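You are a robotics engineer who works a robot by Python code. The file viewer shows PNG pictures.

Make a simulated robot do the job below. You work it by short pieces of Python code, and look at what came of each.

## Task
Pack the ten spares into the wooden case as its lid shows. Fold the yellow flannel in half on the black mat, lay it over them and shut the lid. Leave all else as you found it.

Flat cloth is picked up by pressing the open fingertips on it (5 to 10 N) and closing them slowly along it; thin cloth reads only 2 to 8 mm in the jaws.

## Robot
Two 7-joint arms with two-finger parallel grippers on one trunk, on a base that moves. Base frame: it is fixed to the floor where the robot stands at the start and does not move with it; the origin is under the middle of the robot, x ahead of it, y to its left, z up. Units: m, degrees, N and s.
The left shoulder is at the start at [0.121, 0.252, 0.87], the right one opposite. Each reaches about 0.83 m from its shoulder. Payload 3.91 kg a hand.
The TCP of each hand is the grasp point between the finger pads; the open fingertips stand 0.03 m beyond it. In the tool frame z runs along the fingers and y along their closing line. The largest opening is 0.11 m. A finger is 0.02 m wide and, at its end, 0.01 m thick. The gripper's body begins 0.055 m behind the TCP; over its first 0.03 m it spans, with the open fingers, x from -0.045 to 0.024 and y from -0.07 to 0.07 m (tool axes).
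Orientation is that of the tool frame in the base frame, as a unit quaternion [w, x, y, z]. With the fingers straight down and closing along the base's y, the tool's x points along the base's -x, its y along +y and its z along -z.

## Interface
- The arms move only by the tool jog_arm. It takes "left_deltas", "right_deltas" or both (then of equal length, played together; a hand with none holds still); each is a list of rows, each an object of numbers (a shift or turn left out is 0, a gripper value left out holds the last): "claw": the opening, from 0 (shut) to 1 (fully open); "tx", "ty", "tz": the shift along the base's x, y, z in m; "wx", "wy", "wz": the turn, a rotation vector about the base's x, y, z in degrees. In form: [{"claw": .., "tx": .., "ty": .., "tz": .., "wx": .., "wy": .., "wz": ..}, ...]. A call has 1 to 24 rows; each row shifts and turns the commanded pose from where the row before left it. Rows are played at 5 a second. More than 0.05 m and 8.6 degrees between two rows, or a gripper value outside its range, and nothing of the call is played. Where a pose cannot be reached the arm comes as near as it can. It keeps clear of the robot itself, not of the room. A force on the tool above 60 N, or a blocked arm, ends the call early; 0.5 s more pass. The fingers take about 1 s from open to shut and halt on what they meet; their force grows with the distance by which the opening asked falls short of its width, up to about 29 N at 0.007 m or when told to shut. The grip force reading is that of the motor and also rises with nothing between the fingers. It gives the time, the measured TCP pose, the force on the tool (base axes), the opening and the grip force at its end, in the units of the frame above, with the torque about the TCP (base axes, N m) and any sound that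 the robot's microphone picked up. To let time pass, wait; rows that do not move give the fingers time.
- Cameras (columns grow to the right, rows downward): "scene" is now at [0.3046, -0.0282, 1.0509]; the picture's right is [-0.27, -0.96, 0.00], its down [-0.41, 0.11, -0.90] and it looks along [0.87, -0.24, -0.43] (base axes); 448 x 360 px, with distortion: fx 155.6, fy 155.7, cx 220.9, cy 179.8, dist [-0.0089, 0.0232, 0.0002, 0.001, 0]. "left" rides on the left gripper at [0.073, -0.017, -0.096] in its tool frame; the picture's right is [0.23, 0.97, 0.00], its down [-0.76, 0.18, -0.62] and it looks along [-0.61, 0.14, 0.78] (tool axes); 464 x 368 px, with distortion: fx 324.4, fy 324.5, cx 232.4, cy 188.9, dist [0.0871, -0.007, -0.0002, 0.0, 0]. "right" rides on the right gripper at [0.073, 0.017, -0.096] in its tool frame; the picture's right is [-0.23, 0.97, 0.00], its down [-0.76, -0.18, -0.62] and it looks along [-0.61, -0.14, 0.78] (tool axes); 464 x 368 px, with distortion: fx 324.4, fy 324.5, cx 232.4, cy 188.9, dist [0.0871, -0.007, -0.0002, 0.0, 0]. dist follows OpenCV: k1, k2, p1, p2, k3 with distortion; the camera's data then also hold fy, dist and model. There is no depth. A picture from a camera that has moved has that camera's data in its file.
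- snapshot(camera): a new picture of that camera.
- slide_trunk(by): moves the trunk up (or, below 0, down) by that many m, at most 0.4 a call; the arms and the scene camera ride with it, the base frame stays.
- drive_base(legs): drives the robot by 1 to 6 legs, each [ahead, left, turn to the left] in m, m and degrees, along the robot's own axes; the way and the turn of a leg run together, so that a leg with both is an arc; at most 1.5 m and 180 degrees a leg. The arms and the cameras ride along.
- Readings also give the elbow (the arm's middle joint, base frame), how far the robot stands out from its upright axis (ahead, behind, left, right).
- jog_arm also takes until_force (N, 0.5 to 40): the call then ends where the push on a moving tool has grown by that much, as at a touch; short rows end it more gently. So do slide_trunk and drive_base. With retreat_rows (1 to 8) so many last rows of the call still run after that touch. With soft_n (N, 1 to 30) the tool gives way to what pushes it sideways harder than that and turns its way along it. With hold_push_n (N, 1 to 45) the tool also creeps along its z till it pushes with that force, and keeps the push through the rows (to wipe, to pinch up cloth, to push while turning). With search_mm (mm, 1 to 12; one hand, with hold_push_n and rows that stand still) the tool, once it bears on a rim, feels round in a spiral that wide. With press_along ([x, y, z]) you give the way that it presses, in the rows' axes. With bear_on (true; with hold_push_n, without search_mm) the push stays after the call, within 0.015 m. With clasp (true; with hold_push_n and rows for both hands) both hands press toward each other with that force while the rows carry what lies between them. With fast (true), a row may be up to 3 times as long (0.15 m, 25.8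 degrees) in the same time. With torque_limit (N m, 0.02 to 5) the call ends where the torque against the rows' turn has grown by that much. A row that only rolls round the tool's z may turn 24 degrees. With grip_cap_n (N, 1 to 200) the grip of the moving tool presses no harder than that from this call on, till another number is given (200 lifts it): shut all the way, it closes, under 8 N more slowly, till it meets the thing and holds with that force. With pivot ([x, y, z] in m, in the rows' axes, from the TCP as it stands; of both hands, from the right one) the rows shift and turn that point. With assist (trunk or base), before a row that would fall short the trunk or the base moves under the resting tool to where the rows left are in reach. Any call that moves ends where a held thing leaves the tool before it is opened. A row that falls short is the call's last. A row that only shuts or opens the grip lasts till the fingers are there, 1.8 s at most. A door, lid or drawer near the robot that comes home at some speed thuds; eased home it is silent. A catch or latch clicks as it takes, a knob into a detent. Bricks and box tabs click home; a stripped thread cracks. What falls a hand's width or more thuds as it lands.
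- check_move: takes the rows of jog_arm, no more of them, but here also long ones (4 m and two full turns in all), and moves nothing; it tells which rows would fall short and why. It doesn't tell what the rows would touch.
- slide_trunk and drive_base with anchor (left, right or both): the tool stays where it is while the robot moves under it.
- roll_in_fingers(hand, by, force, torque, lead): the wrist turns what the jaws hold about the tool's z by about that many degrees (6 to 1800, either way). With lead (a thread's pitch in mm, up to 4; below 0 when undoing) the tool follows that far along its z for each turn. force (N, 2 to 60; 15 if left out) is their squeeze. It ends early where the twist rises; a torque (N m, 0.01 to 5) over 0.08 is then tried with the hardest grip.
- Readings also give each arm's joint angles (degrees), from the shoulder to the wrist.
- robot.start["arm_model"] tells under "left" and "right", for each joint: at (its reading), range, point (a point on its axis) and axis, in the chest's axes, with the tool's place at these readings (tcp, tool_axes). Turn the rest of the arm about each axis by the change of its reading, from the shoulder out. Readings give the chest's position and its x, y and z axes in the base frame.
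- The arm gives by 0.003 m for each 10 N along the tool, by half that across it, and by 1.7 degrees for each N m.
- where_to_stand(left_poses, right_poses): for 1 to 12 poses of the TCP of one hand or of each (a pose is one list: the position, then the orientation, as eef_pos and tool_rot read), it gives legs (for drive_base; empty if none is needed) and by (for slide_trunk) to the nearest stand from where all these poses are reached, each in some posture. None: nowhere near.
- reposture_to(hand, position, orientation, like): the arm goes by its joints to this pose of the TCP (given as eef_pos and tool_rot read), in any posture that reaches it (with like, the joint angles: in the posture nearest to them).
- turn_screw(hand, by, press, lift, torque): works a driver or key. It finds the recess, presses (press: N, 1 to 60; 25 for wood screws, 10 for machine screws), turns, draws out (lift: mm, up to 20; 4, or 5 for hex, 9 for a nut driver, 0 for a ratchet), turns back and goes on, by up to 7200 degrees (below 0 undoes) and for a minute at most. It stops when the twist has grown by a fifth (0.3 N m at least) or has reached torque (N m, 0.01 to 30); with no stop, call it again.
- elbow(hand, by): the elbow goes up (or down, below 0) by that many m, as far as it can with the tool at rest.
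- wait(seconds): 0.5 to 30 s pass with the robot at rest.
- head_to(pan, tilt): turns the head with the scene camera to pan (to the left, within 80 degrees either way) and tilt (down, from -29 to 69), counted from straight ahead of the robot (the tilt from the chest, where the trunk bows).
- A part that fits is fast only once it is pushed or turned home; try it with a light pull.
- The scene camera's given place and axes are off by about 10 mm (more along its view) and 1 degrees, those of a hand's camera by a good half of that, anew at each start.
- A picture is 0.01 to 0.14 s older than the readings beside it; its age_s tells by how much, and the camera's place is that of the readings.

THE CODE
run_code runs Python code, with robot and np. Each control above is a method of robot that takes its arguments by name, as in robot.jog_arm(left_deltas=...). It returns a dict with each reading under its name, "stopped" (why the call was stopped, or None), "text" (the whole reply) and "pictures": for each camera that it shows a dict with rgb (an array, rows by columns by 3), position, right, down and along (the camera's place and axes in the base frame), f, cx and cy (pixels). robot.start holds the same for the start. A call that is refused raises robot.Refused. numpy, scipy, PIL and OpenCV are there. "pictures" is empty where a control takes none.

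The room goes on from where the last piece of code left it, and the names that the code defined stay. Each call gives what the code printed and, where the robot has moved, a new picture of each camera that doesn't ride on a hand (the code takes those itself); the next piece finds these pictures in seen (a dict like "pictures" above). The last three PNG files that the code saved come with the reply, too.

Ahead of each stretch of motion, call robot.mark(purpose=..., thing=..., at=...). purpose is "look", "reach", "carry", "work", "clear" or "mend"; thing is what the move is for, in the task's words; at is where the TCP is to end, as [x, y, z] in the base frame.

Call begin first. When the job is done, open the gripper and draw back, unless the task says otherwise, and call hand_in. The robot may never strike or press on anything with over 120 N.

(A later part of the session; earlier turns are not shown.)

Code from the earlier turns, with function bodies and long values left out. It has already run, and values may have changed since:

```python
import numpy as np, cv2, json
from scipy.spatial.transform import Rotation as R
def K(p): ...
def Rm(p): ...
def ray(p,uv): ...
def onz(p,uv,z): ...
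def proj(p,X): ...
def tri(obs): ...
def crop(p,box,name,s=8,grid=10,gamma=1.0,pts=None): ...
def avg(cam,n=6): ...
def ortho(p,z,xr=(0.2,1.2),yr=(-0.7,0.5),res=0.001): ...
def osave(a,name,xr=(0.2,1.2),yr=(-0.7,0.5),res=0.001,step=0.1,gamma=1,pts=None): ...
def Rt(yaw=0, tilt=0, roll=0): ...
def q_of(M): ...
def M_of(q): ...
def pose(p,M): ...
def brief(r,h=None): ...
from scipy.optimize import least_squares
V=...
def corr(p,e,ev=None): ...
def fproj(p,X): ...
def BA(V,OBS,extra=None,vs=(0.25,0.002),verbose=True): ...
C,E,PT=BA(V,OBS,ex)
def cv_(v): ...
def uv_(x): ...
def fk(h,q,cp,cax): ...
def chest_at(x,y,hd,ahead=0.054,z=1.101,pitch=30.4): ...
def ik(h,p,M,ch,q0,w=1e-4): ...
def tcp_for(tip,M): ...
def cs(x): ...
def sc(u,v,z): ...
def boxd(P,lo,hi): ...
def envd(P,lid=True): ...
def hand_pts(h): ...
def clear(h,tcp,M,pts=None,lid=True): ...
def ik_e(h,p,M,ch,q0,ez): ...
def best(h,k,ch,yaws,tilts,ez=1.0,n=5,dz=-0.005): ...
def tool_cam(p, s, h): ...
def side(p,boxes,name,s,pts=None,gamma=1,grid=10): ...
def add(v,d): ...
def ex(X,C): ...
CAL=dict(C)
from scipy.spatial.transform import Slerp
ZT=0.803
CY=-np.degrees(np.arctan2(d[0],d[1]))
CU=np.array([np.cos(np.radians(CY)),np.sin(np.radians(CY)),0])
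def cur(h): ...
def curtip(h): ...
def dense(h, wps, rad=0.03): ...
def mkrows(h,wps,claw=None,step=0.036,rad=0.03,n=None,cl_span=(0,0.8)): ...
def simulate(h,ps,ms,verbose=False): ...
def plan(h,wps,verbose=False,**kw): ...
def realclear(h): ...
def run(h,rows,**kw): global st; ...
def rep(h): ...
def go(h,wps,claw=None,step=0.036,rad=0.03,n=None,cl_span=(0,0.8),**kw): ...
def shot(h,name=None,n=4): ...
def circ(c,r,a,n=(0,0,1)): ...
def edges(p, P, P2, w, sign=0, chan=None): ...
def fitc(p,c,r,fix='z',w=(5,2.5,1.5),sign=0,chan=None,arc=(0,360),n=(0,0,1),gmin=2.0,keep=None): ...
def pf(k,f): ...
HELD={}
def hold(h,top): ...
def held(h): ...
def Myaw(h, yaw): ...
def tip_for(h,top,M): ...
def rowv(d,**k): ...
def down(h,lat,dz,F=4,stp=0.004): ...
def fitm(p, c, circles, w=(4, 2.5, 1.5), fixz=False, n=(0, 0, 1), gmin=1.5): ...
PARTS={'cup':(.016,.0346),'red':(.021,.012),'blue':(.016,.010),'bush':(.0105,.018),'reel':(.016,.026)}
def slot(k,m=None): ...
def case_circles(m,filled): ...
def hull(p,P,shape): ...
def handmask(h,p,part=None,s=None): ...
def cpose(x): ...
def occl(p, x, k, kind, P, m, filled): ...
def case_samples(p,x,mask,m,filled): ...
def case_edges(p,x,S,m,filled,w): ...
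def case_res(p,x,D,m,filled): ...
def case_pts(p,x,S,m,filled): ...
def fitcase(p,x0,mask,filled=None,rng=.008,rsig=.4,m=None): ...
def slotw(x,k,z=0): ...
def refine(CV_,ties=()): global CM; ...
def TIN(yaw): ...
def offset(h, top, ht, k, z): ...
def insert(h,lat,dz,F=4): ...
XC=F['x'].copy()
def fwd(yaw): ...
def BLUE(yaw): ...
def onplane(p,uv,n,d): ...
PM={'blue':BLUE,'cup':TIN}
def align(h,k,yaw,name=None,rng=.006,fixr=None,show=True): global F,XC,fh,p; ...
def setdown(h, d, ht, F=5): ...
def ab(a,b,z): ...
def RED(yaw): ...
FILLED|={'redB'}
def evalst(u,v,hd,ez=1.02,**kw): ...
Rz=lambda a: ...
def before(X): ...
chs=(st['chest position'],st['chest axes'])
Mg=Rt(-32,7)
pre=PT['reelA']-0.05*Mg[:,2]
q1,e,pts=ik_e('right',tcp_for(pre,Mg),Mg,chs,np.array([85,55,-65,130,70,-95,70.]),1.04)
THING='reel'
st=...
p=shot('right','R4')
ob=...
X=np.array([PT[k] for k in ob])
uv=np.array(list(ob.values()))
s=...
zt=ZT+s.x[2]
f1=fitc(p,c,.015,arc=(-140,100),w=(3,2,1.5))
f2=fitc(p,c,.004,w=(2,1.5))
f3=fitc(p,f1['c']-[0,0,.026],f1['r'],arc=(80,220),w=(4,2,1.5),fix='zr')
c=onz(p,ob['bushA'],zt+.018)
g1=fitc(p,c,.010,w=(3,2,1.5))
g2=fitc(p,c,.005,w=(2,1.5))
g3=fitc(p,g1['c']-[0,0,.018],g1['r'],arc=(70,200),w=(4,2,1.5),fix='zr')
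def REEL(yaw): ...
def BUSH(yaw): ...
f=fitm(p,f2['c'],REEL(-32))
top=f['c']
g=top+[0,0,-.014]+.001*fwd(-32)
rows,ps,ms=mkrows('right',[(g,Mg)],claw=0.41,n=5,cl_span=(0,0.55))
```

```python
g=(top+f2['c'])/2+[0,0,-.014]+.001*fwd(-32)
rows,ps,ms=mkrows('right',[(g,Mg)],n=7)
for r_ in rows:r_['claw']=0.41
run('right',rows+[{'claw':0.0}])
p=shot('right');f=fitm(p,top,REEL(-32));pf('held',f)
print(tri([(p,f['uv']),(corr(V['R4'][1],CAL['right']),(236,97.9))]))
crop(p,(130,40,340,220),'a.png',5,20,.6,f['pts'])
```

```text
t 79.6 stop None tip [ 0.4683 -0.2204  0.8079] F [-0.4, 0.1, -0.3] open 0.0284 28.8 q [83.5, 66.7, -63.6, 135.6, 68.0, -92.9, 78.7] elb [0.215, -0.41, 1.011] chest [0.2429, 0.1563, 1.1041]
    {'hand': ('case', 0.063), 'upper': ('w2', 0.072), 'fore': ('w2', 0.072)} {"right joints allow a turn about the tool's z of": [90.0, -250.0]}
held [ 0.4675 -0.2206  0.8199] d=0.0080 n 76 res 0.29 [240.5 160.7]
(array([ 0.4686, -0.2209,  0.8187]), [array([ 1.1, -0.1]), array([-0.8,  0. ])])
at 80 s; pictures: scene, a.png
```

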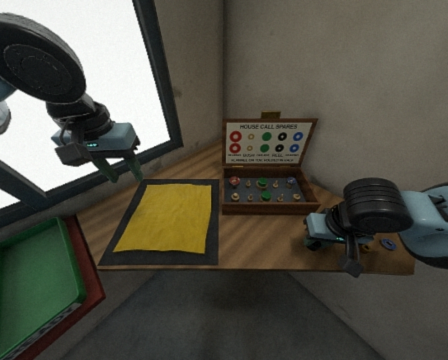

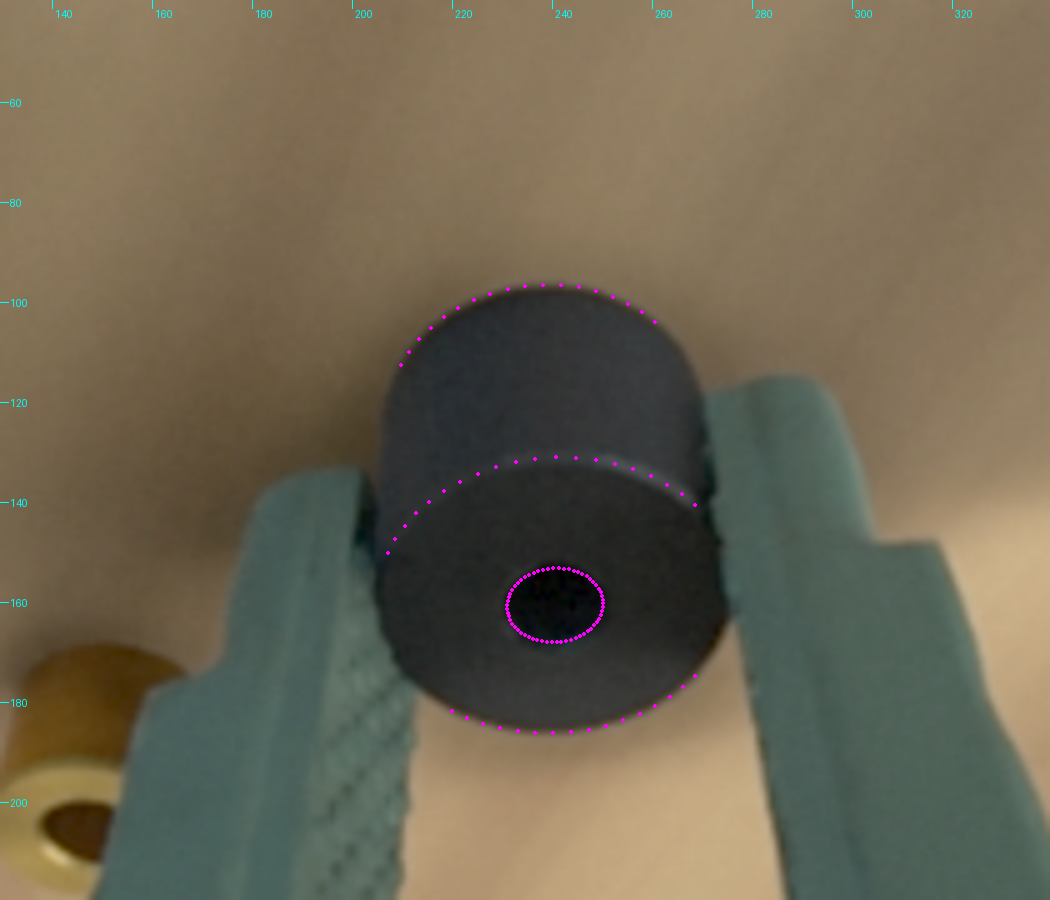

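```python
hold('right',f['c']);t0=curtip('right');XCL=XC.copy();XC=XC.copy();XC[:3]=sc(.0865,-.0025,.0456)+[0.001,-0.002,-0.005]
def carry(h,k,yaw,hover=.026,zc=.905):
    kind=k[:-1];Mp=Myaw(h,yaw);t0=curtip(h);tgt=tip_for(h,slotw(XC,k,PARTS[kind][1]+hover),Mp);M0=cur(h)[1]
    dxy=(tgt-t0)*[1,1,0];L=np.linalg.norm(dxy);u=dxy/L
    Sl=Slerp([0,1],R.from_matrix([M0,Mp]));mm=lambda s:Sl(s).as_matrix()
    wps=[(t0+u*.004+[0,0,.045],mm(.05)),(np.r_[(t0+u*.055)[:2],zc],mm(.3)),(np.r_[(tgt-u*.025)[:2],zc],mm(.95)),(tgt,Mp)]
    rows,ps,ms=mkrows(h,wps,rad=.035);w,q,e=simulate(h,ps,ms);print(len(rows),w,q,e)
    # clearance of the part's underside to the case
    B=np.array([pp+MM@HELD[h][0]-[0,0,PARTS[kind][1]] for pp,MM in zip(ps,ms)]);B=np.concatenate([np.linspace(a,b,6) for a,b in zip(B[:-1],B[1:])]);c=cs(B);r_=PARTS[kind][0]+.012
    m=(c[:,0]>-r_)&(c[:,1]>-.149-r_)&((c[:,0]<.008+r_-.012)|(c[:,1]<-.141+r_-.012));print('over the wall by',(B[m,2].min()-ZT-.061).round(3))
    assert min(v[1] for v in w.values())>.012 and B[m,2].min()-ZT-.061>.008
    robot.mark(purpose='carry',thing=THING,at=list(tcp_for(tgt,Mp)));run(h,rows)
carry('right','reelB',CY)
d=align('right','reelB',CY,'R5',rng=.009)
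```

```text
10 {'hand': ('lid', 0.032, 10), 'upper': ('w2', 0.057, 5), 'fore': ('w2', 0.057, 5), 'fing': ('lid', 0.043, 10)} [ 104.   38.  -64.   85.   71. -100.   48.] [ 0.381 -0.348  1.031]
over the wall by 0.025
t 82.0 stop None tip [ 0.69   -0.2622  0.8832] F [-0.2, -0.2, -0.4] open 0.0284 28.7 q [106.2, 38.7, -66.8, 85.5, 72.2, -98.4, 48.0] elb [0.3802, -0.351, 1.0378] chest [0.2432, 0.156, 1.1033]
    {'hand': ('lid', 0.031), 'upper': ('w2', 0.069), 'fore': ('ltab', 0.06)} {"right joints allow a turn about the tool's z of": [130.0, -220.0]}
held pred-fit mm [-0.1  0.2  0. ] used [-0.   0.1 -0.1] n 84 0.28
case [ 0.0862 -0.0039  0.0364] [ 0.19  0.02 -0.03] 162 0.94 0.11
to peg tip mm [ -3.2   0.7 -29.9]
at 82 s; pictures: scene, a.png
```

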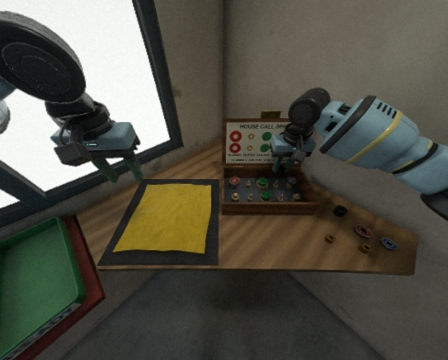

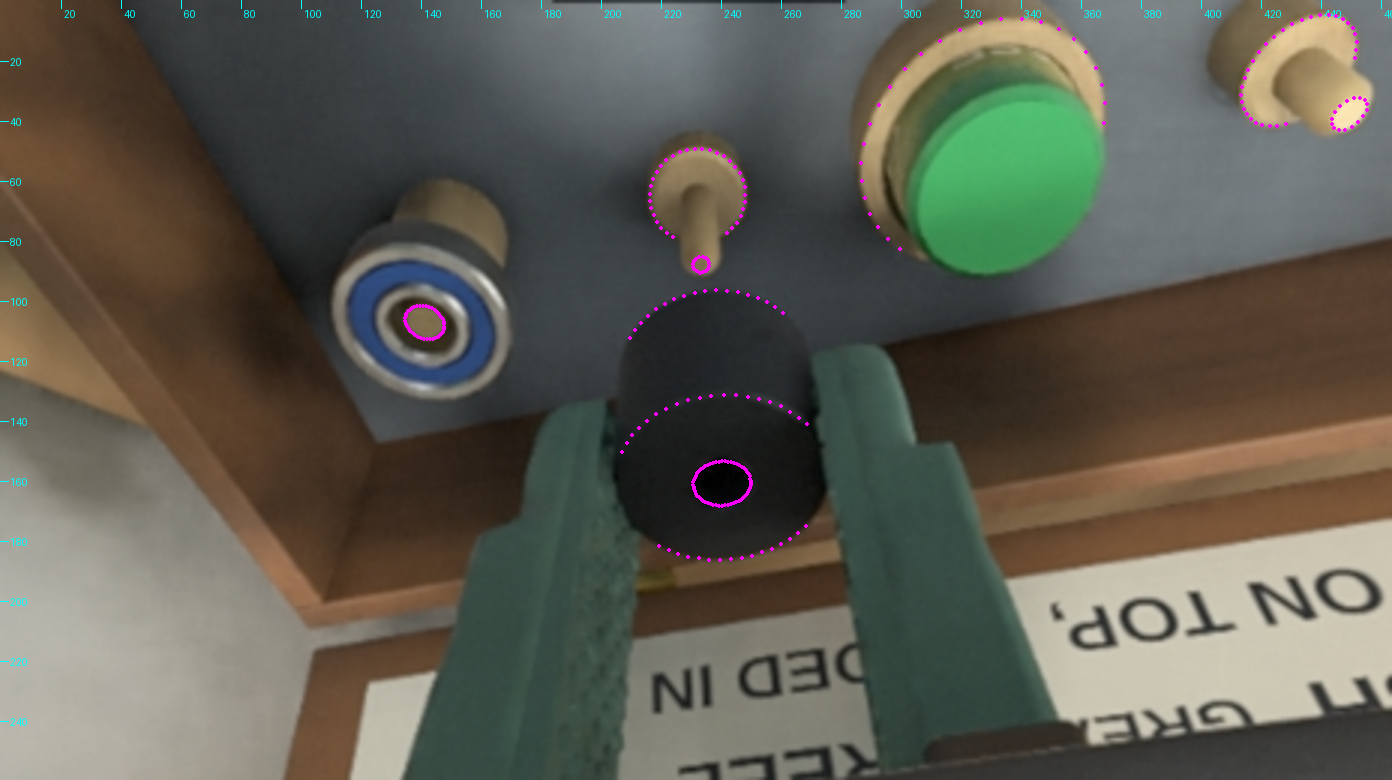

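```python
setdown('right',d,.026)
p=shot('right');crop(p,(100,0,400,230),'a.png',4,20,.6)
```

```text
t 85.9 stop stopped in row 15 (right hand): the force on the tool changed by as much as was asked; the commanded pose now lies on the row's line, as far along as the tool got tip [ 0.6872 -0.2624  0.8255] F [0.7, -0.6, 0.7] open 0.0284 29.1 q [101.5, 39.4, -69.6, 85.6, 69.4, -92.2, 48.2] elb [0.372, -0.351, 1.015] chest [0.2432, 0.1561, 1.1032]
    {'hand': ('lid', 0.025), 'upper': ('w2', 0.072), 'fore': ('lid', 0.05)} {"right joints allow a turn about the tool's z of": [140.0, -220.0], 'stopped in row 15 (right hand)': "the force on the tool changed by as much as was asked; the commanded pose now lies on the row's line, as far along as the tool got"}
part top above its seat mm -1.8
at 86 s; pictures: scene, a.png
```

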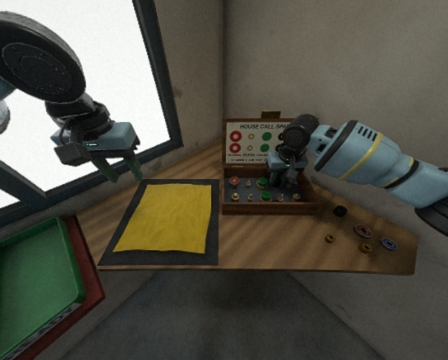

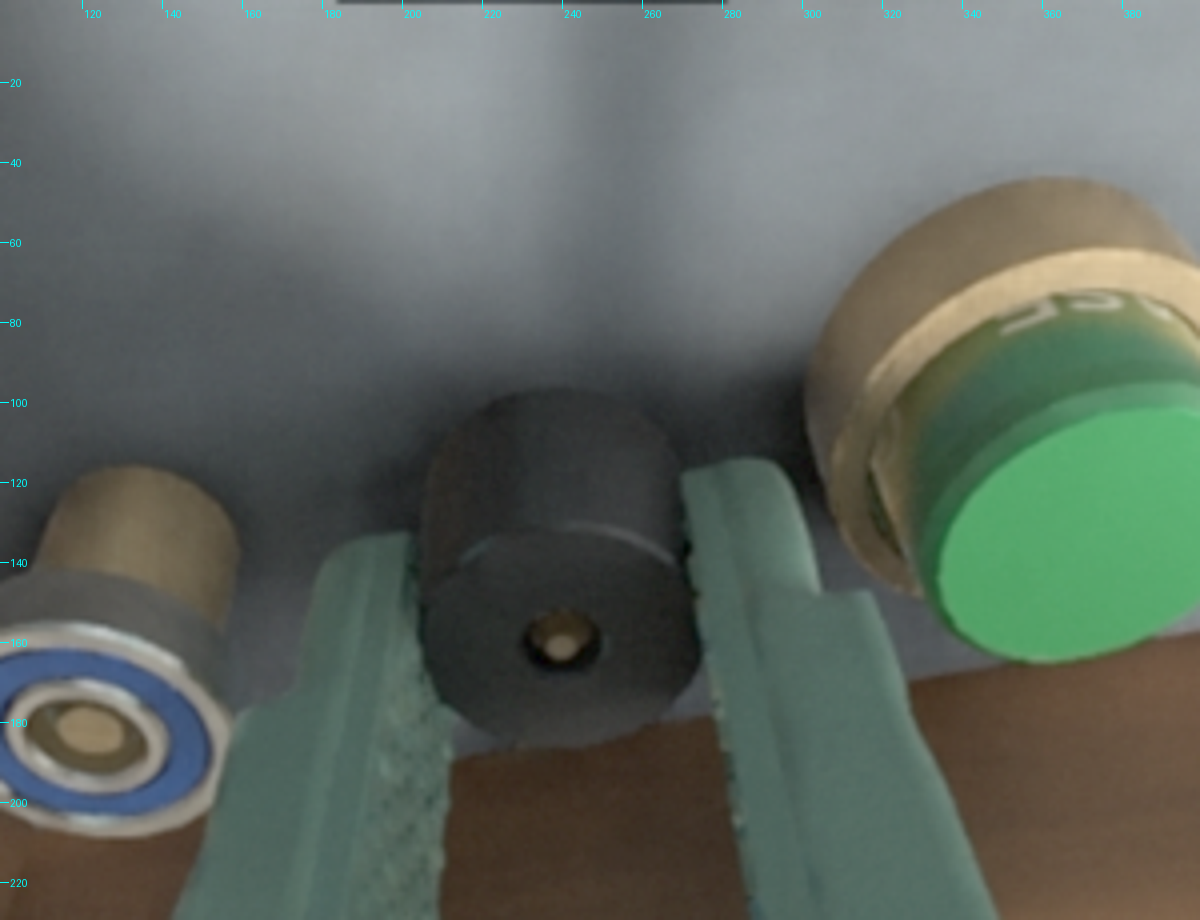

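```python
FILLED|={'reelB'};ZR=0.7938;OFFR=np.array([.001,-.003,0])
def release(h,nxt_z=0.06):
    robot.mark(purpose='clear',thing=THING,at=list(cur(h)[0]+[0,0,nxt_z]))
    global st
    st=robot.jog_arm(**{h+'_deltas':[{'claw':float((st[h+'_opening']+.009)/.11)}]})
def fetch(h,key,kind,yaw,tilt,name,thing,zc=.892,via=None):
    global THING,Mg,top,p,f
    Mg=Rt(yaw,tilt);r_,ht=PARTS[kind];top=np.r_[(PT[key]+OFFR)[:2],ZR+ht];pre=top-0.032*Mg[:,2]
    t0=curtip(h);M0=cur(h)[1];dxy=(pre-t0)*[1,1,0];L=np.linalg.norm(dxy);u=dxy/L
    Sl=Slerp([0,1],R.from_matrix([M0,Mg]));mm=lambda s:Sl(s).as_matrix()
    wps=[(t0-0.045*M0[:,2],M0),(np.r_[(t0+u*.04)[:2],zc],mm(.2)),(np.r_[(pre-u*.045)[:2],zc-.004],mm(.85)),(pre,Mg)]
    cl=(2*r_+.016)/.11
    rows,ps,ms=mkrows(h,wps,rad=.03);w,q,e=simulate(h,ps,ms);print(len(rows),w,q,e)
    B=np.array([pp+MM[:,2]*.03 for pp,MM in zip(ps,ms)]);B=np.concatenate([np.linspace(a,b,6) for a,b in zip(B[:-1],B[1:])]);c=cs(B)
    m=(c[:,0]>-.03)&(c[:,1]>-.19)&((c[:,0]<.03)|(c[:,1]<-.115));print('over the wall by',(B[m,2].min()-ZR-.061).round(3))
    assert min(v[1] for v in w.values())>.012 and B[m,2].min()-ZR-.061>.012
    release(h);rows,ps,ms=mkrows(h,wps,claw=cl,rad=.03,cl_span=(.3,.7));THING=thing
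    robot.mark(purpose='reach',thing=THING,at=list(tcp_for(top,Mg)));run(h,rows)
    p=shot(h,name);look(kind,yaw)
def look(kind,yaw):
    global top,f
    best=None
    for dx in(-.003,0,.003):
        for dy in(-.003,0,.003):
            ff=fitm(p,top+[dx,dy,0],PM[kind](yaw),w=(4,2.5,1.5),fixz=True)
            if best is None or ff['n']>best['n']: best=ff
    f=best;pf('fixz',f);f3=fitm(p,f['c'],PM[kind](yaw),w=(2,1.5));pf('free',f3);print('moved from guess',((f['c']-top)*1000).round(1))
    top=f['c'] if abs(f3['c'][2]-f['c'][2])>.004 else (2*f['c']+f3['c'])/3
    crop(p,(0,0,464,260),'a.png',3,20,.8,f['pts'])
fetch('right','bushA','bush',-32,7,'R6','bush')
```

```text
10 {'hand': ('lid', 0.025, 0), 'upper': ('w2', 0.055, 5), 'fore': ('lid', 0.05, 0), 'fing': ('lid', 0.046, 0)} [ 92.  77. -66. 133.  77. -89.  69.] [ 0.172 -0.421  1.056]
over the wall by 0.032
t 88.9 stop None tip [ 0.4579 -0.2748  0.8441] F [-0.4, -0.3, -0.2] open 0.0374 0.1 q [89.7, 76.8, -63.1, 133.5, 76.6, -89.9, 68.8] elb [0.1709, -0.4202, 1.0531] chest [0.2431, 0.1561, 1.1032]
    {'hand': ('case', 0.081), 'upper': ('w2', 0.078), 'fore': ('w2', 0.078)} {"right joints allow a turn about the tool's z of": [100.0, -240.0]}
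fixz [ 0.4603 -0.2781  0.8118] d=0.0098 n 73 res 0.36 [236.2 113. ]
free [ 0.4591 -0.2771  0.8145] d=0.0098 n 81 res 0.32 [236.2 113.2]
moved from guess [-1.3 -1.5  0. ]
at 89 s; pictures: scene, a.png
```

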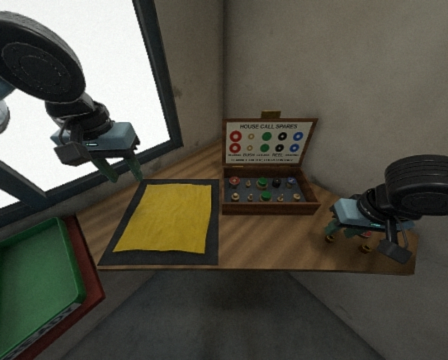

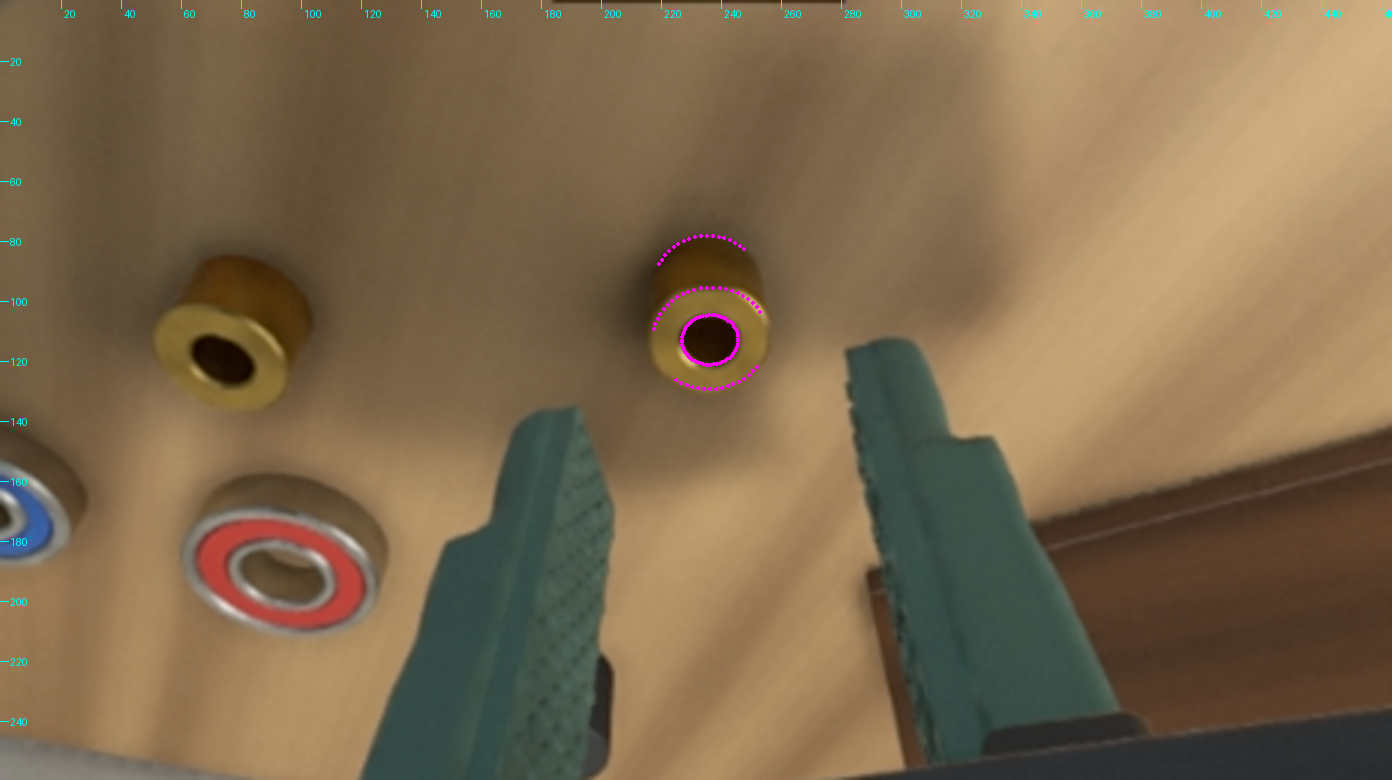

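```python
def grab(h,kind,yaw,depth,pname):
    global f,p
    g=top+[0,0,-depth]+.001*fwd(yaw);rows,ps,ms=mkrows(h,[(g,Mg)],n=4);uv0=f['uv'];p0=p
    robot.mark(purpose='reach',thing=THING,at=list(ps[-1]));run(h,rows+[{'claw':0.0}])
    p=shot(h);f3=fitm(p,top,PM[kind](yaw));pf('held free',f3)
    f=fitm(p,np.r_[f3['c'][:2],top[2]],PM[kind](yaw),w=(2,1.5),fixz=True);pf('held fixz',f)
    T,e=tri([(p0,uv0),(p,f['uv'])]);print('tri',T,e)
    hold(h,f['c']);crop(p,(130,40,340,220),'b.png',4,20,.7,f['pts']);print(HELD[h][0])
grab('right','bush',-32,.0115,'R6')
```

```text
t 90.5 stop None tip [ 0.4615 -0.278   0.8012] F [-0.4, -0.4, 0.7] open 0.0194 29.2 q [84.5, 75.9, -65.9, 130.9, 70.7, -84.4, 67.7] elb [0.171, -0.4181, 1.0409] chest [0.2432, 0.1561, 1.1032]
    {'hand': ('case', 0.045), 'upper': ('w2', 0.08), 'fore': ('w2', 0.08)} {"right joints allow a turn about the tool's z of": [100.0, -240.0]}
held free [ 0.4591 -0.2765  0.8148] d=0.0098 n 68 res 0.33 [241.3 159.3]
held fixz [ 0.4599 -0.2774  0.8127] d=0.0098 n 40 res 0.29 [240.7 158.3]
tri [ 0.4602 -0.2779  0.8121] [array([ 0.3, -0. ]), array([-0.3,  0.1])]
[ 0.0003 -0.0003  0.0184]
at 91 s; pictures: scene, b.png
```

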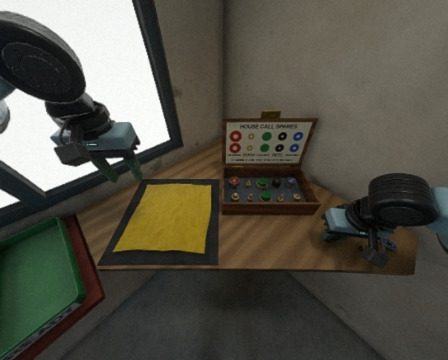

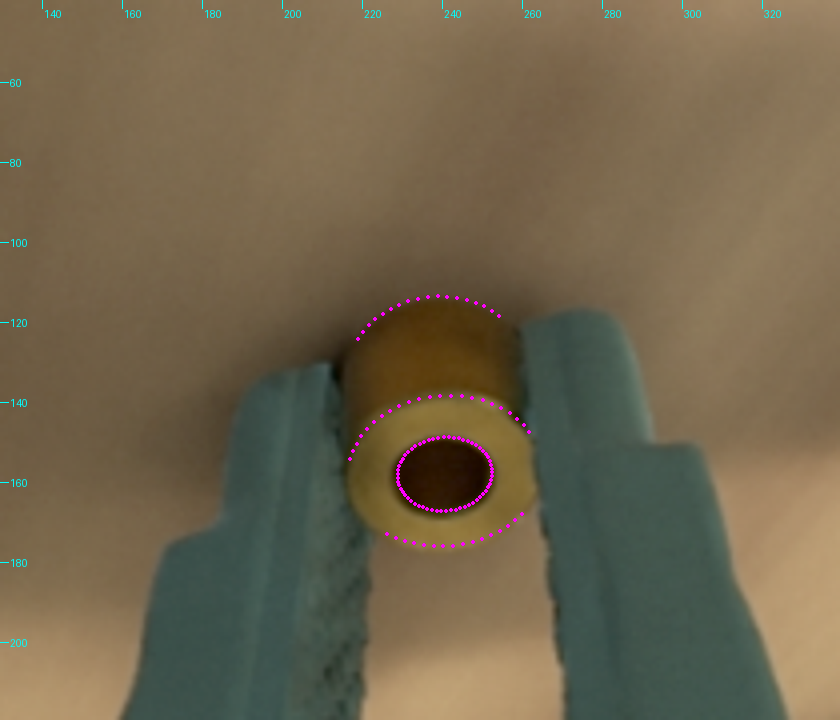

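```python
def BUSH(yaw): return [((0,0,0),.0051,(0,360),1),((0,0,0),.0102,(yaw+110,yaw+250)),((0,0,0),.0102,(yaw-50,yaw+50)),((0,0,-.018),.0103,(yaw+125,yaw+235))]
PM['bush']=BUSH;PARTS['bush']=(.0105,.018)
f=fitm(p,f['c'],BUSH(-32),w=(2,1.5));pf('free',f)
f=fitm(p,np.r_[f['c'][:2],.812],BUSH(-32),w=(2,1.5),fixz=True);pf('fix',f);hold('right',f['c'])
carry('right','bushB',CY,zc=.893)
d=align('right','bushB',CY,'R7')
```

```text
free [ 0.46   -0.2775  0.8134] d=0.0102 n 71 res 0.40 [240.9 159.5]
fix [ 0.4607 -0.2781  0.812 ] d=0.0102 n 66 res 0.38 [240.9 159. ]
12 {'hand': ('lid', 0.032, 12), 'upper': ('w2', 0.056, 5), 'fore': ('w2', 0.056, 5), 'fing': ('lid', 0.043, 12)} [107.  25. -69.  80.  70. -98.  56.] [ 0.435 -0.297  1.033]
over the wall by 0.021
t 93.4 stop None tip [ 0.7295 -0.168   0.8727] F [0.0, -0.2, -0.6] open 0.0194 28.9 q [107.0, 25.3, -69.1, 79.8, 69.6, -98.6, 55.9] elb [0.4361, -0.2949, 1.0321] chest [0.2431, 0.156, 1.1033]
    {'hand': ('lid', 0.032), 'upper': ('w2', 0.101), 'fore': ('ltab', 0.057)} {"right joints allow a turn about the tool's z of": [120.0, -230.0]}
held pred-fit mm [-0.4  0.5  1.1] used [0.3 0.1 0.1] n 77 0.31
case [ 0.0857 -0.0025  0.0364] [ 0.16  0.01 -0.1 ] 131 0.95 0.12
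to peg tip mm [  0.1   1.6 -26.1]
at 93 s; pictures: scene, a.png
```

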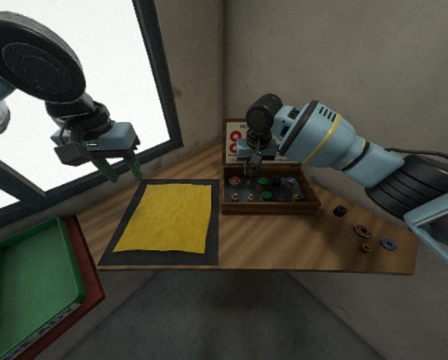

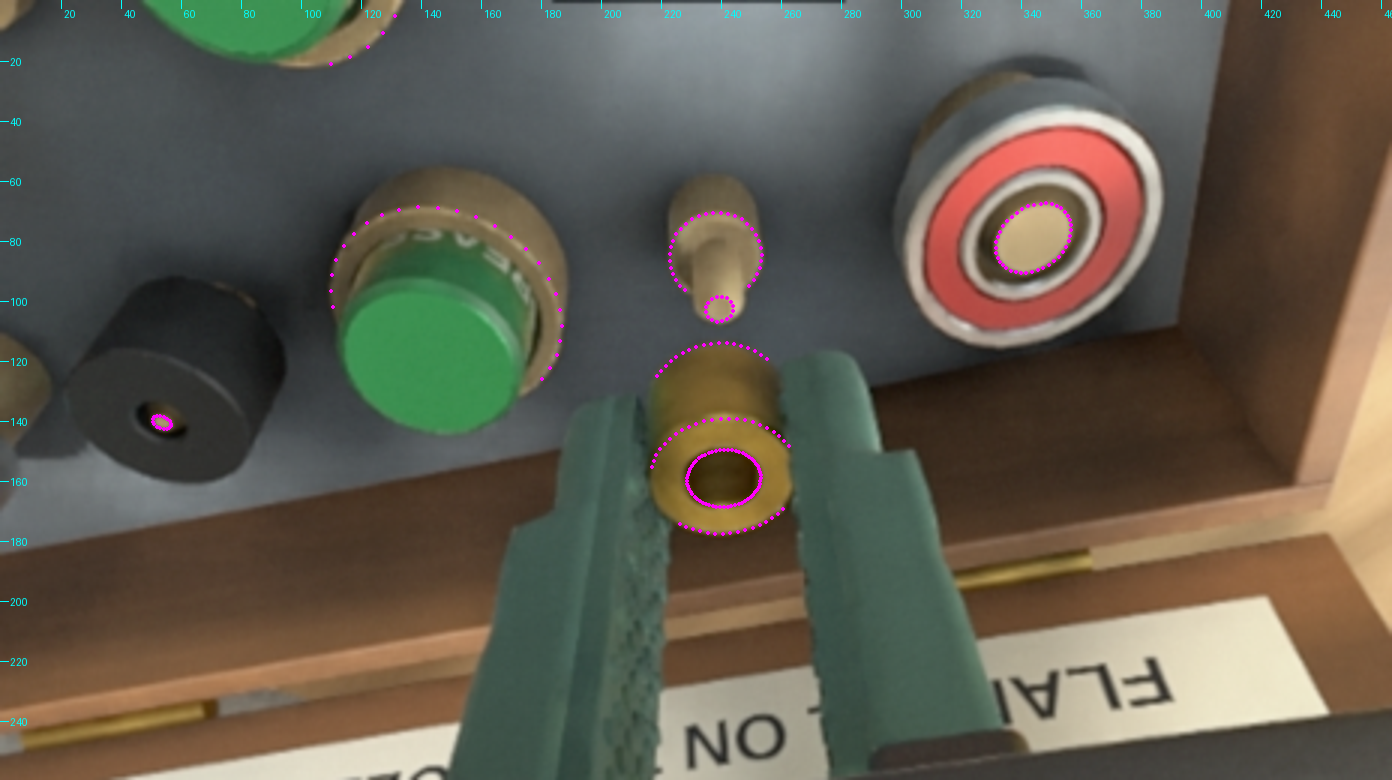

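```python
setdown('right',d,.018)
p=shot('right');crop(p,(100,20,400,230),'a.png',3,20,.7)
```

```text
t 95.8 stop stopped in row 10 (right hand): the force on the tool changed by as much as was asked; the commanded pose now lies on the row's line, as far along as the tool got tip [ 0.7305 -0.1671  0.8402] F [0.4, -0.3, -0.3] open 0.0194 29.1 q [104.8, 25.5, -71.3, 79.6, 68.1, -94.8, 56.2] elb [0.433, -0.2951, 1.0189] chest [0.2432, 0.156, 1.1034]
    {'hand': ('lid', 0.027), 'upper': ('w2', 0.102), 'fore': ('lid', 0.052)} {"right joints allow a turn about the tool's z of": [130.0, -230.0], 'stopped in row 10 (right hand)': "the force on the tool changed by as much as was asked; the commanded pose now lies on the row's line, as far along as the tool got"}
part top above its seat mm 11.6
at 96 s; pictures: scene, a.png
```

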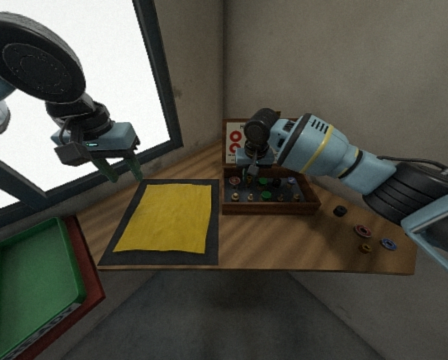

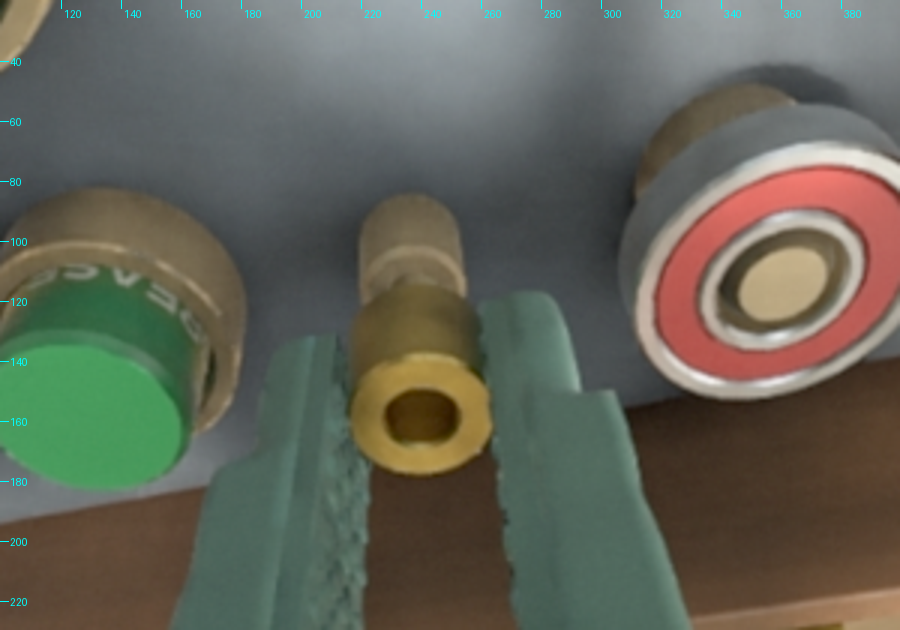

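```python
d=align('right','bushB',CY,rng=.002);print(st['right_torque'])
```

```text
held pred-fit mm [-0.8  0.4  0.8] used [-0.1  0.  -0.1] n 69 0.37
case [ 0.0856 -0.0028  0.0357] [ 0.13  0.02 -0.08] 104 0.94 0.12
to peg tip mm [-1.1  0.5  5.7]
[0.02, 0.0, 0.01]
at 96 s; pictures: a.png
```

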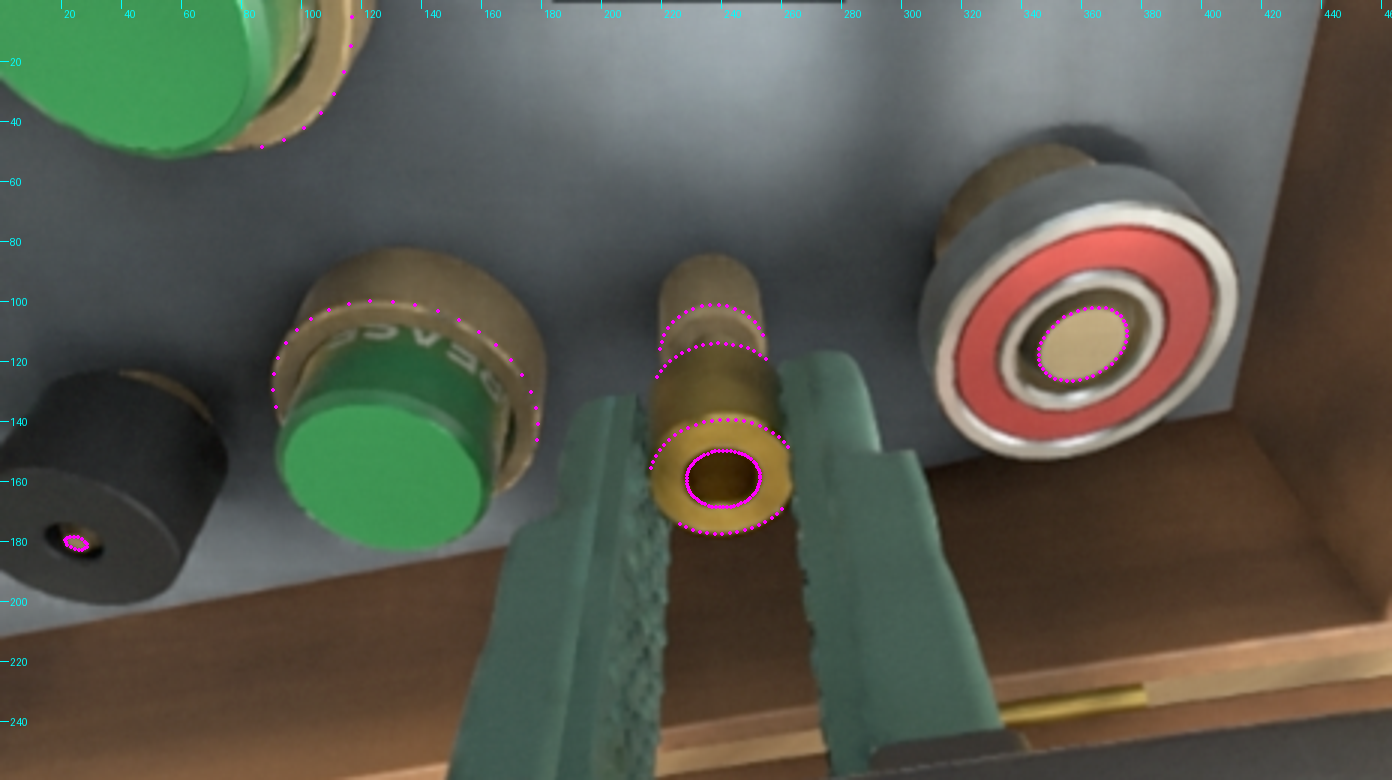

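```python
insert('right',d*.7,.015,5)
p=shot('right');crop(p,(100,20,400,230),'a.png',3,20,.7)
```

```text
t 97.1 stop stopped in row 4 (right hand): the force on the tool changed by as much as was asked; the commanded pose now lies on the row's line, as far along as the tool got tip [ 0.7305 -0.1675  0.8387] F [2.3, -1.3, -0.2] open 0.0194 29.2 q [104.5, 25.6, -71.1, 79.8, 67.8, -94.7, 56.3] elb [0.432, -0.295, 1.018] chest [0.2434, 0.156, 1.1034]
    {'hand': ('lid', 0.027), 'upper': ('w2', 0.102), 'fore': ('lid', 0.052)} {"right joints allow a turn about the tool's z of": [130.0, -230.0], 'stopped in row 4 (right hand)': "the force on the tool changed by as much as was asked; the commanded pose now lies on the row's line, as far along as the tool got"}
went down 1.5 mm
at 97 s; pictures: scene, a.png
```

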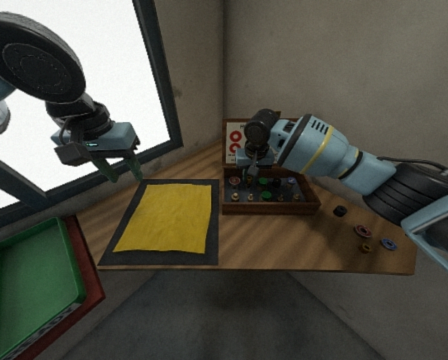

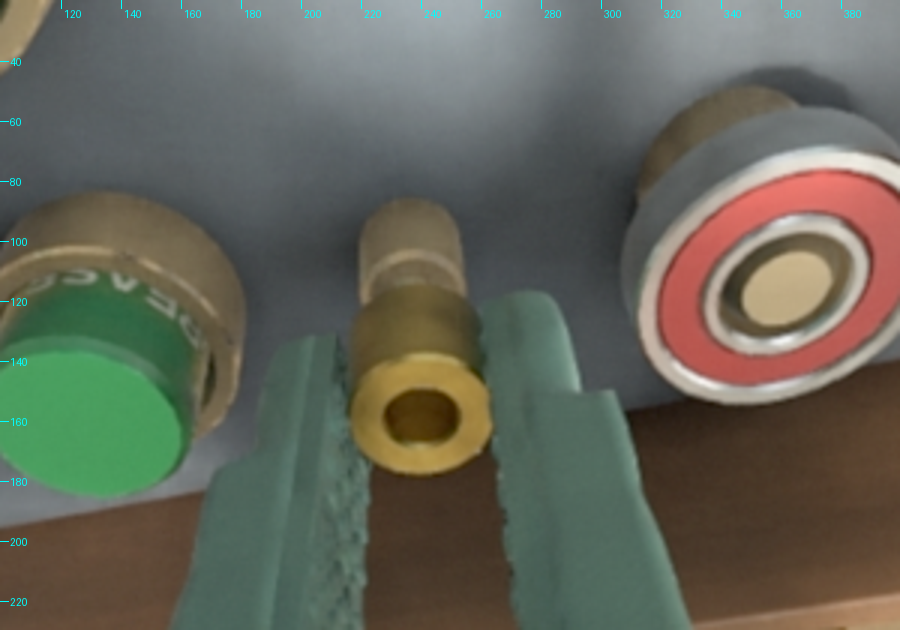

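```python
robot.mark(purpose='mend',thing=THING,at=list(cur('right')[0]-[0,0,.011]))
insert('right',.0012*CU,.0135,7)
p=shot('right');crop(p,(100,20,400,230),'a.png',3,20,.7)
```

```text
t 98.4 stop None tip [ 0.7304 -0.1673  0.8263] F [2.9, -1.9, 5.2] open 0.0194 29.4 q [103.3, 25.4, -71.4, 79.3, 66.9, -93.6, 56.0] elb [0.431, -0.2941, 1.0122] chest [0.243, 0.1562, 1.1035]
    {'hand': ('lid', 0.025), 'upper': ('case', 0.103), 'fore': ('lid', 0.05)} {"right joints allow a turn about the tool's z of": [130.0, -230.0]}
went down 12.4 mm
at 98 s; pictures: scene, a.png
```

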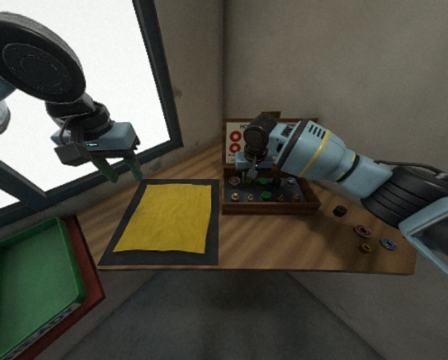

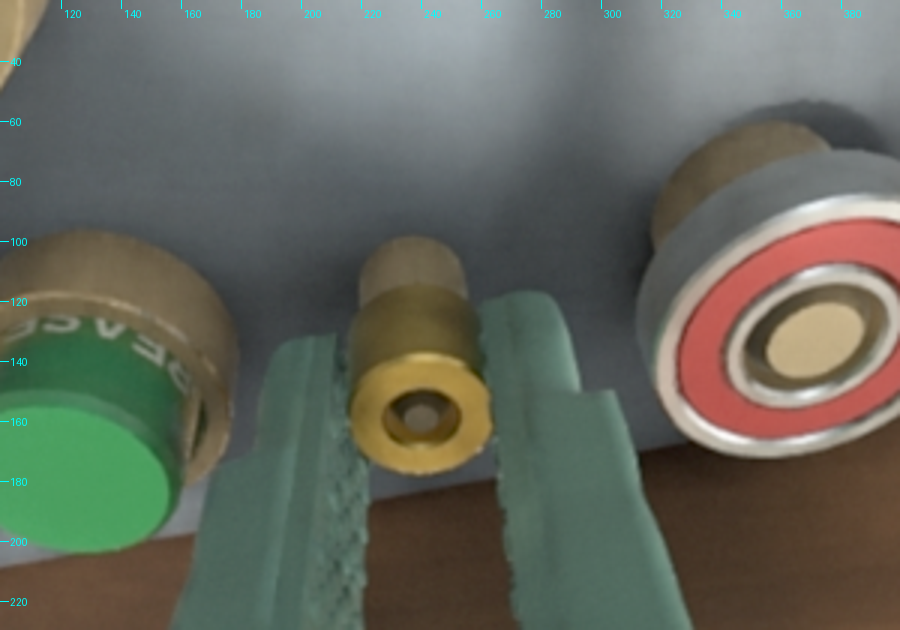

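```python
p=shot('right');fh=fitm(p,held('right')[0],BUSH(CY),w=(3,2,1.5));F=fitcase(p,XC,handmask('right',p,(fh['c'],.0105,.018)),rng=.002)
print('free fit - slot',((fh['c']-slotw(F['x'],'bushB'))*1000).round(1),'pred - slot',((held('right')[0]-slotw(F['x'],'bushB'))*1000).round(1),cs(F['x'][:3]),F['inl'])
FILLED|={'bushB'};ZR=.7955;OFFR=np.array([-.001,-.004,0])
fetch('right','bushB','bush',-36,7,'R8','bush')
```

```text
free fit - slot [ 0.5  0.1 -0.3] pred - slot [ 1.1 -0.5 -1.6] [[ 0.0855 -0.003   0.0357]] 0.9767441860465116
14 {'hand': ('lid', 0.025, 0), 'upper': ('w2', 0.056, 7), 'fore': ('lid', 0.05, 0), 'fing': ('lid', 0.046, 0)} [ 90.  94. -67. 134.  80. -80.  59.] [ 0.086 -0.409  1.101]
over the wall by 0.033
t 102.7 stop None tip [ 0.4006 -0.3359  0.8427] F [-0.2, -0.4, 0.0] open 0.0364 0.0 q [85.1, 94.0, -63.1, 133.9, 80.0, -79.0, 59.2] elb [0.086, -0.409, 1.103] chest [0.2431, 0.1561, 1.1035]
    {'hand': ('w2', 0.089), 'upper': ('w2', 0.119), 'fore': ('w2', 0.119)} {"right joints allow a turn about the tool's z of": [110.0, -230.0]}
fixz [ 0.4032 -0.3404  0.8135] d=0.0102 n 74 res 0.49 [236.1 117.8]
free [ 0.4045 -0.3416  0.8106] d=0.0102 n 83 res 0.30 [236.2 117.6]
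moved from guess [-0.8 -1.5  0. ]
at 103 s; pictures: scene, a.png
```

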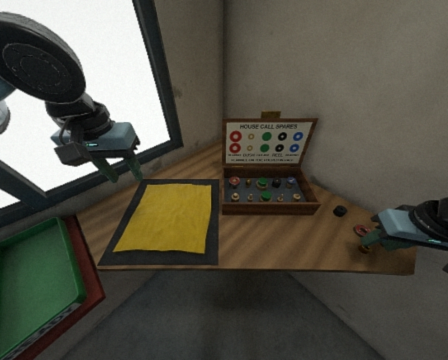

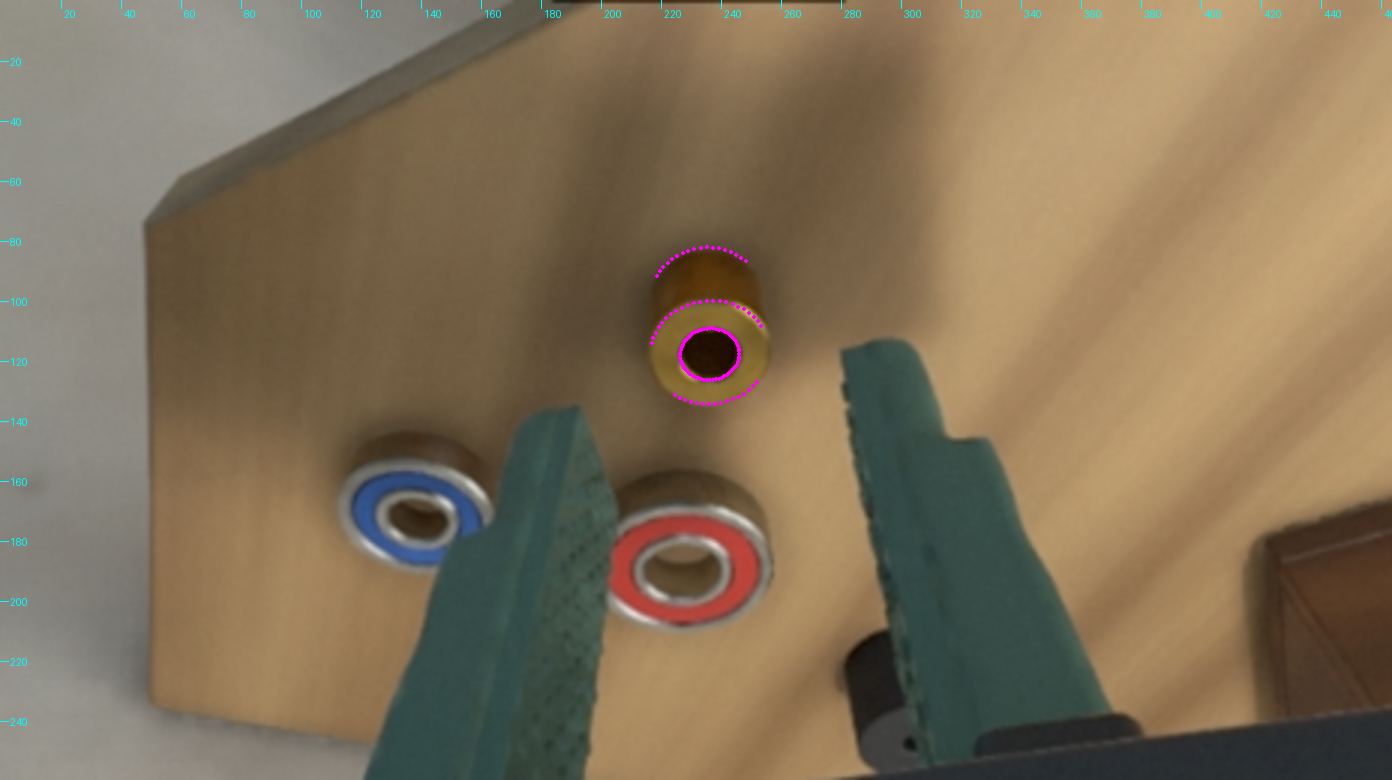

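```python
def BUSH(yaw): return [((0,0,0),.00505,(0,360),1),((0,0,0),.0101,(yaw+110,yaw+250)),((0,0,0),.0101,(yaw-50,yaw+50)),((0,0,-.018),.0102,(yaw+125,yaw+235))]
PM['bush']=BUSH
def grab(h,kind,yaw,depth):
    global f,p
    g=top+[0,0,-depth]+.001*fwd(yaw);rows,ps,ms=mkrows(h,[(g,Mg)],n=4)
    robot.mark(purpose='reach',thing=THING,at=list(ps[-1]));run(h,rows+[{'claw':0.0}])
    p=shot(h);f=fitm(p,top,PM[kind](yaw));pf('held free',f);print('vs hover',((f['c']-top)*1000).round(1))
    assert abs(st[h+'_opening']-(2*PARTS[kind][0]-.0016))<.001 and np.linalg.norm(f['c']-top)<.004
    hold(h,f['c']);crop(p,(130,40,340,220),'b.png',3,20,.7,f['pts']);print(HELD[h][0])
grab('right','bush',-36,.012)
carry('right','bushF',CY,zc=.893)
d=align('right','bushF',CY,'R9')
```

```text
t 104.4 stop None tip [ 0.4043 -0.3417  0.8003] F [0.0, -0.1, 0.1] open 0.0198 29.0 q [80.6, 91.8, -66.5, 131.0, 74.0, -73.7, 60.1] elb [0.096, -0.4119, 1.0921] chest [0.2431, 0.1561, 1.1035]
    {'hand': ('case', 0.071), 'upper': ('w2', 0.113), 'fore': ('w2', 0.113)} {"right joints allow a turn about the tool's z of": [110.0, -230.0]}
held free [ 0.4023 -0.3405  0.8142] d=0.0101 n 67 res 0.45 [240.3 160.8]
vs hover [-1.4  0.3  1.7]
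[ 0.0006 -0.0003  0.0159]
13 {'hand': ('case', 0.071, 0), 'upper': ('w2', 0.057, 7), 'fore': ('w2', 0.057, 7), 'fing': ('lid', 0.107, 13)} [ 103.   30.  -68.   97.   70. -102.   67.] [ 0.413 -0.317  1.017]
over the wall by 0.025
t 107.5 stop None tip [ 0.672  -0.1405  0.868 ] F [-0.2, 0.0, -0.2] open 0.0198 29.3 q [105.8, 31.2, -71.8, 97.2, 72.2, -99.2, 67.6] elb [0.4119, -0.3209, 1.0289] chest [0.2429, 0.1564, 1.1043]
    {'hand': ('case', 0.086), 'upper': ('w2', 0.087), 'fore': ('w2', 0.087)} {"right joints allow a turn about the tool's z of": [110.0, -240.0]}
held pred-fit mm [ 0.3 -0.1 -0.5] used [-0.   0.1 -0.1] n 55 0.41
case [ 0.0859 -0.0019  0.0365] [ 0.25  0.06 -0.16] 301 0.96 0.11
to peg tip mm [  0.4   0.9 -24.1]
at 107 s; pictures: scene, b.png, a.png
```

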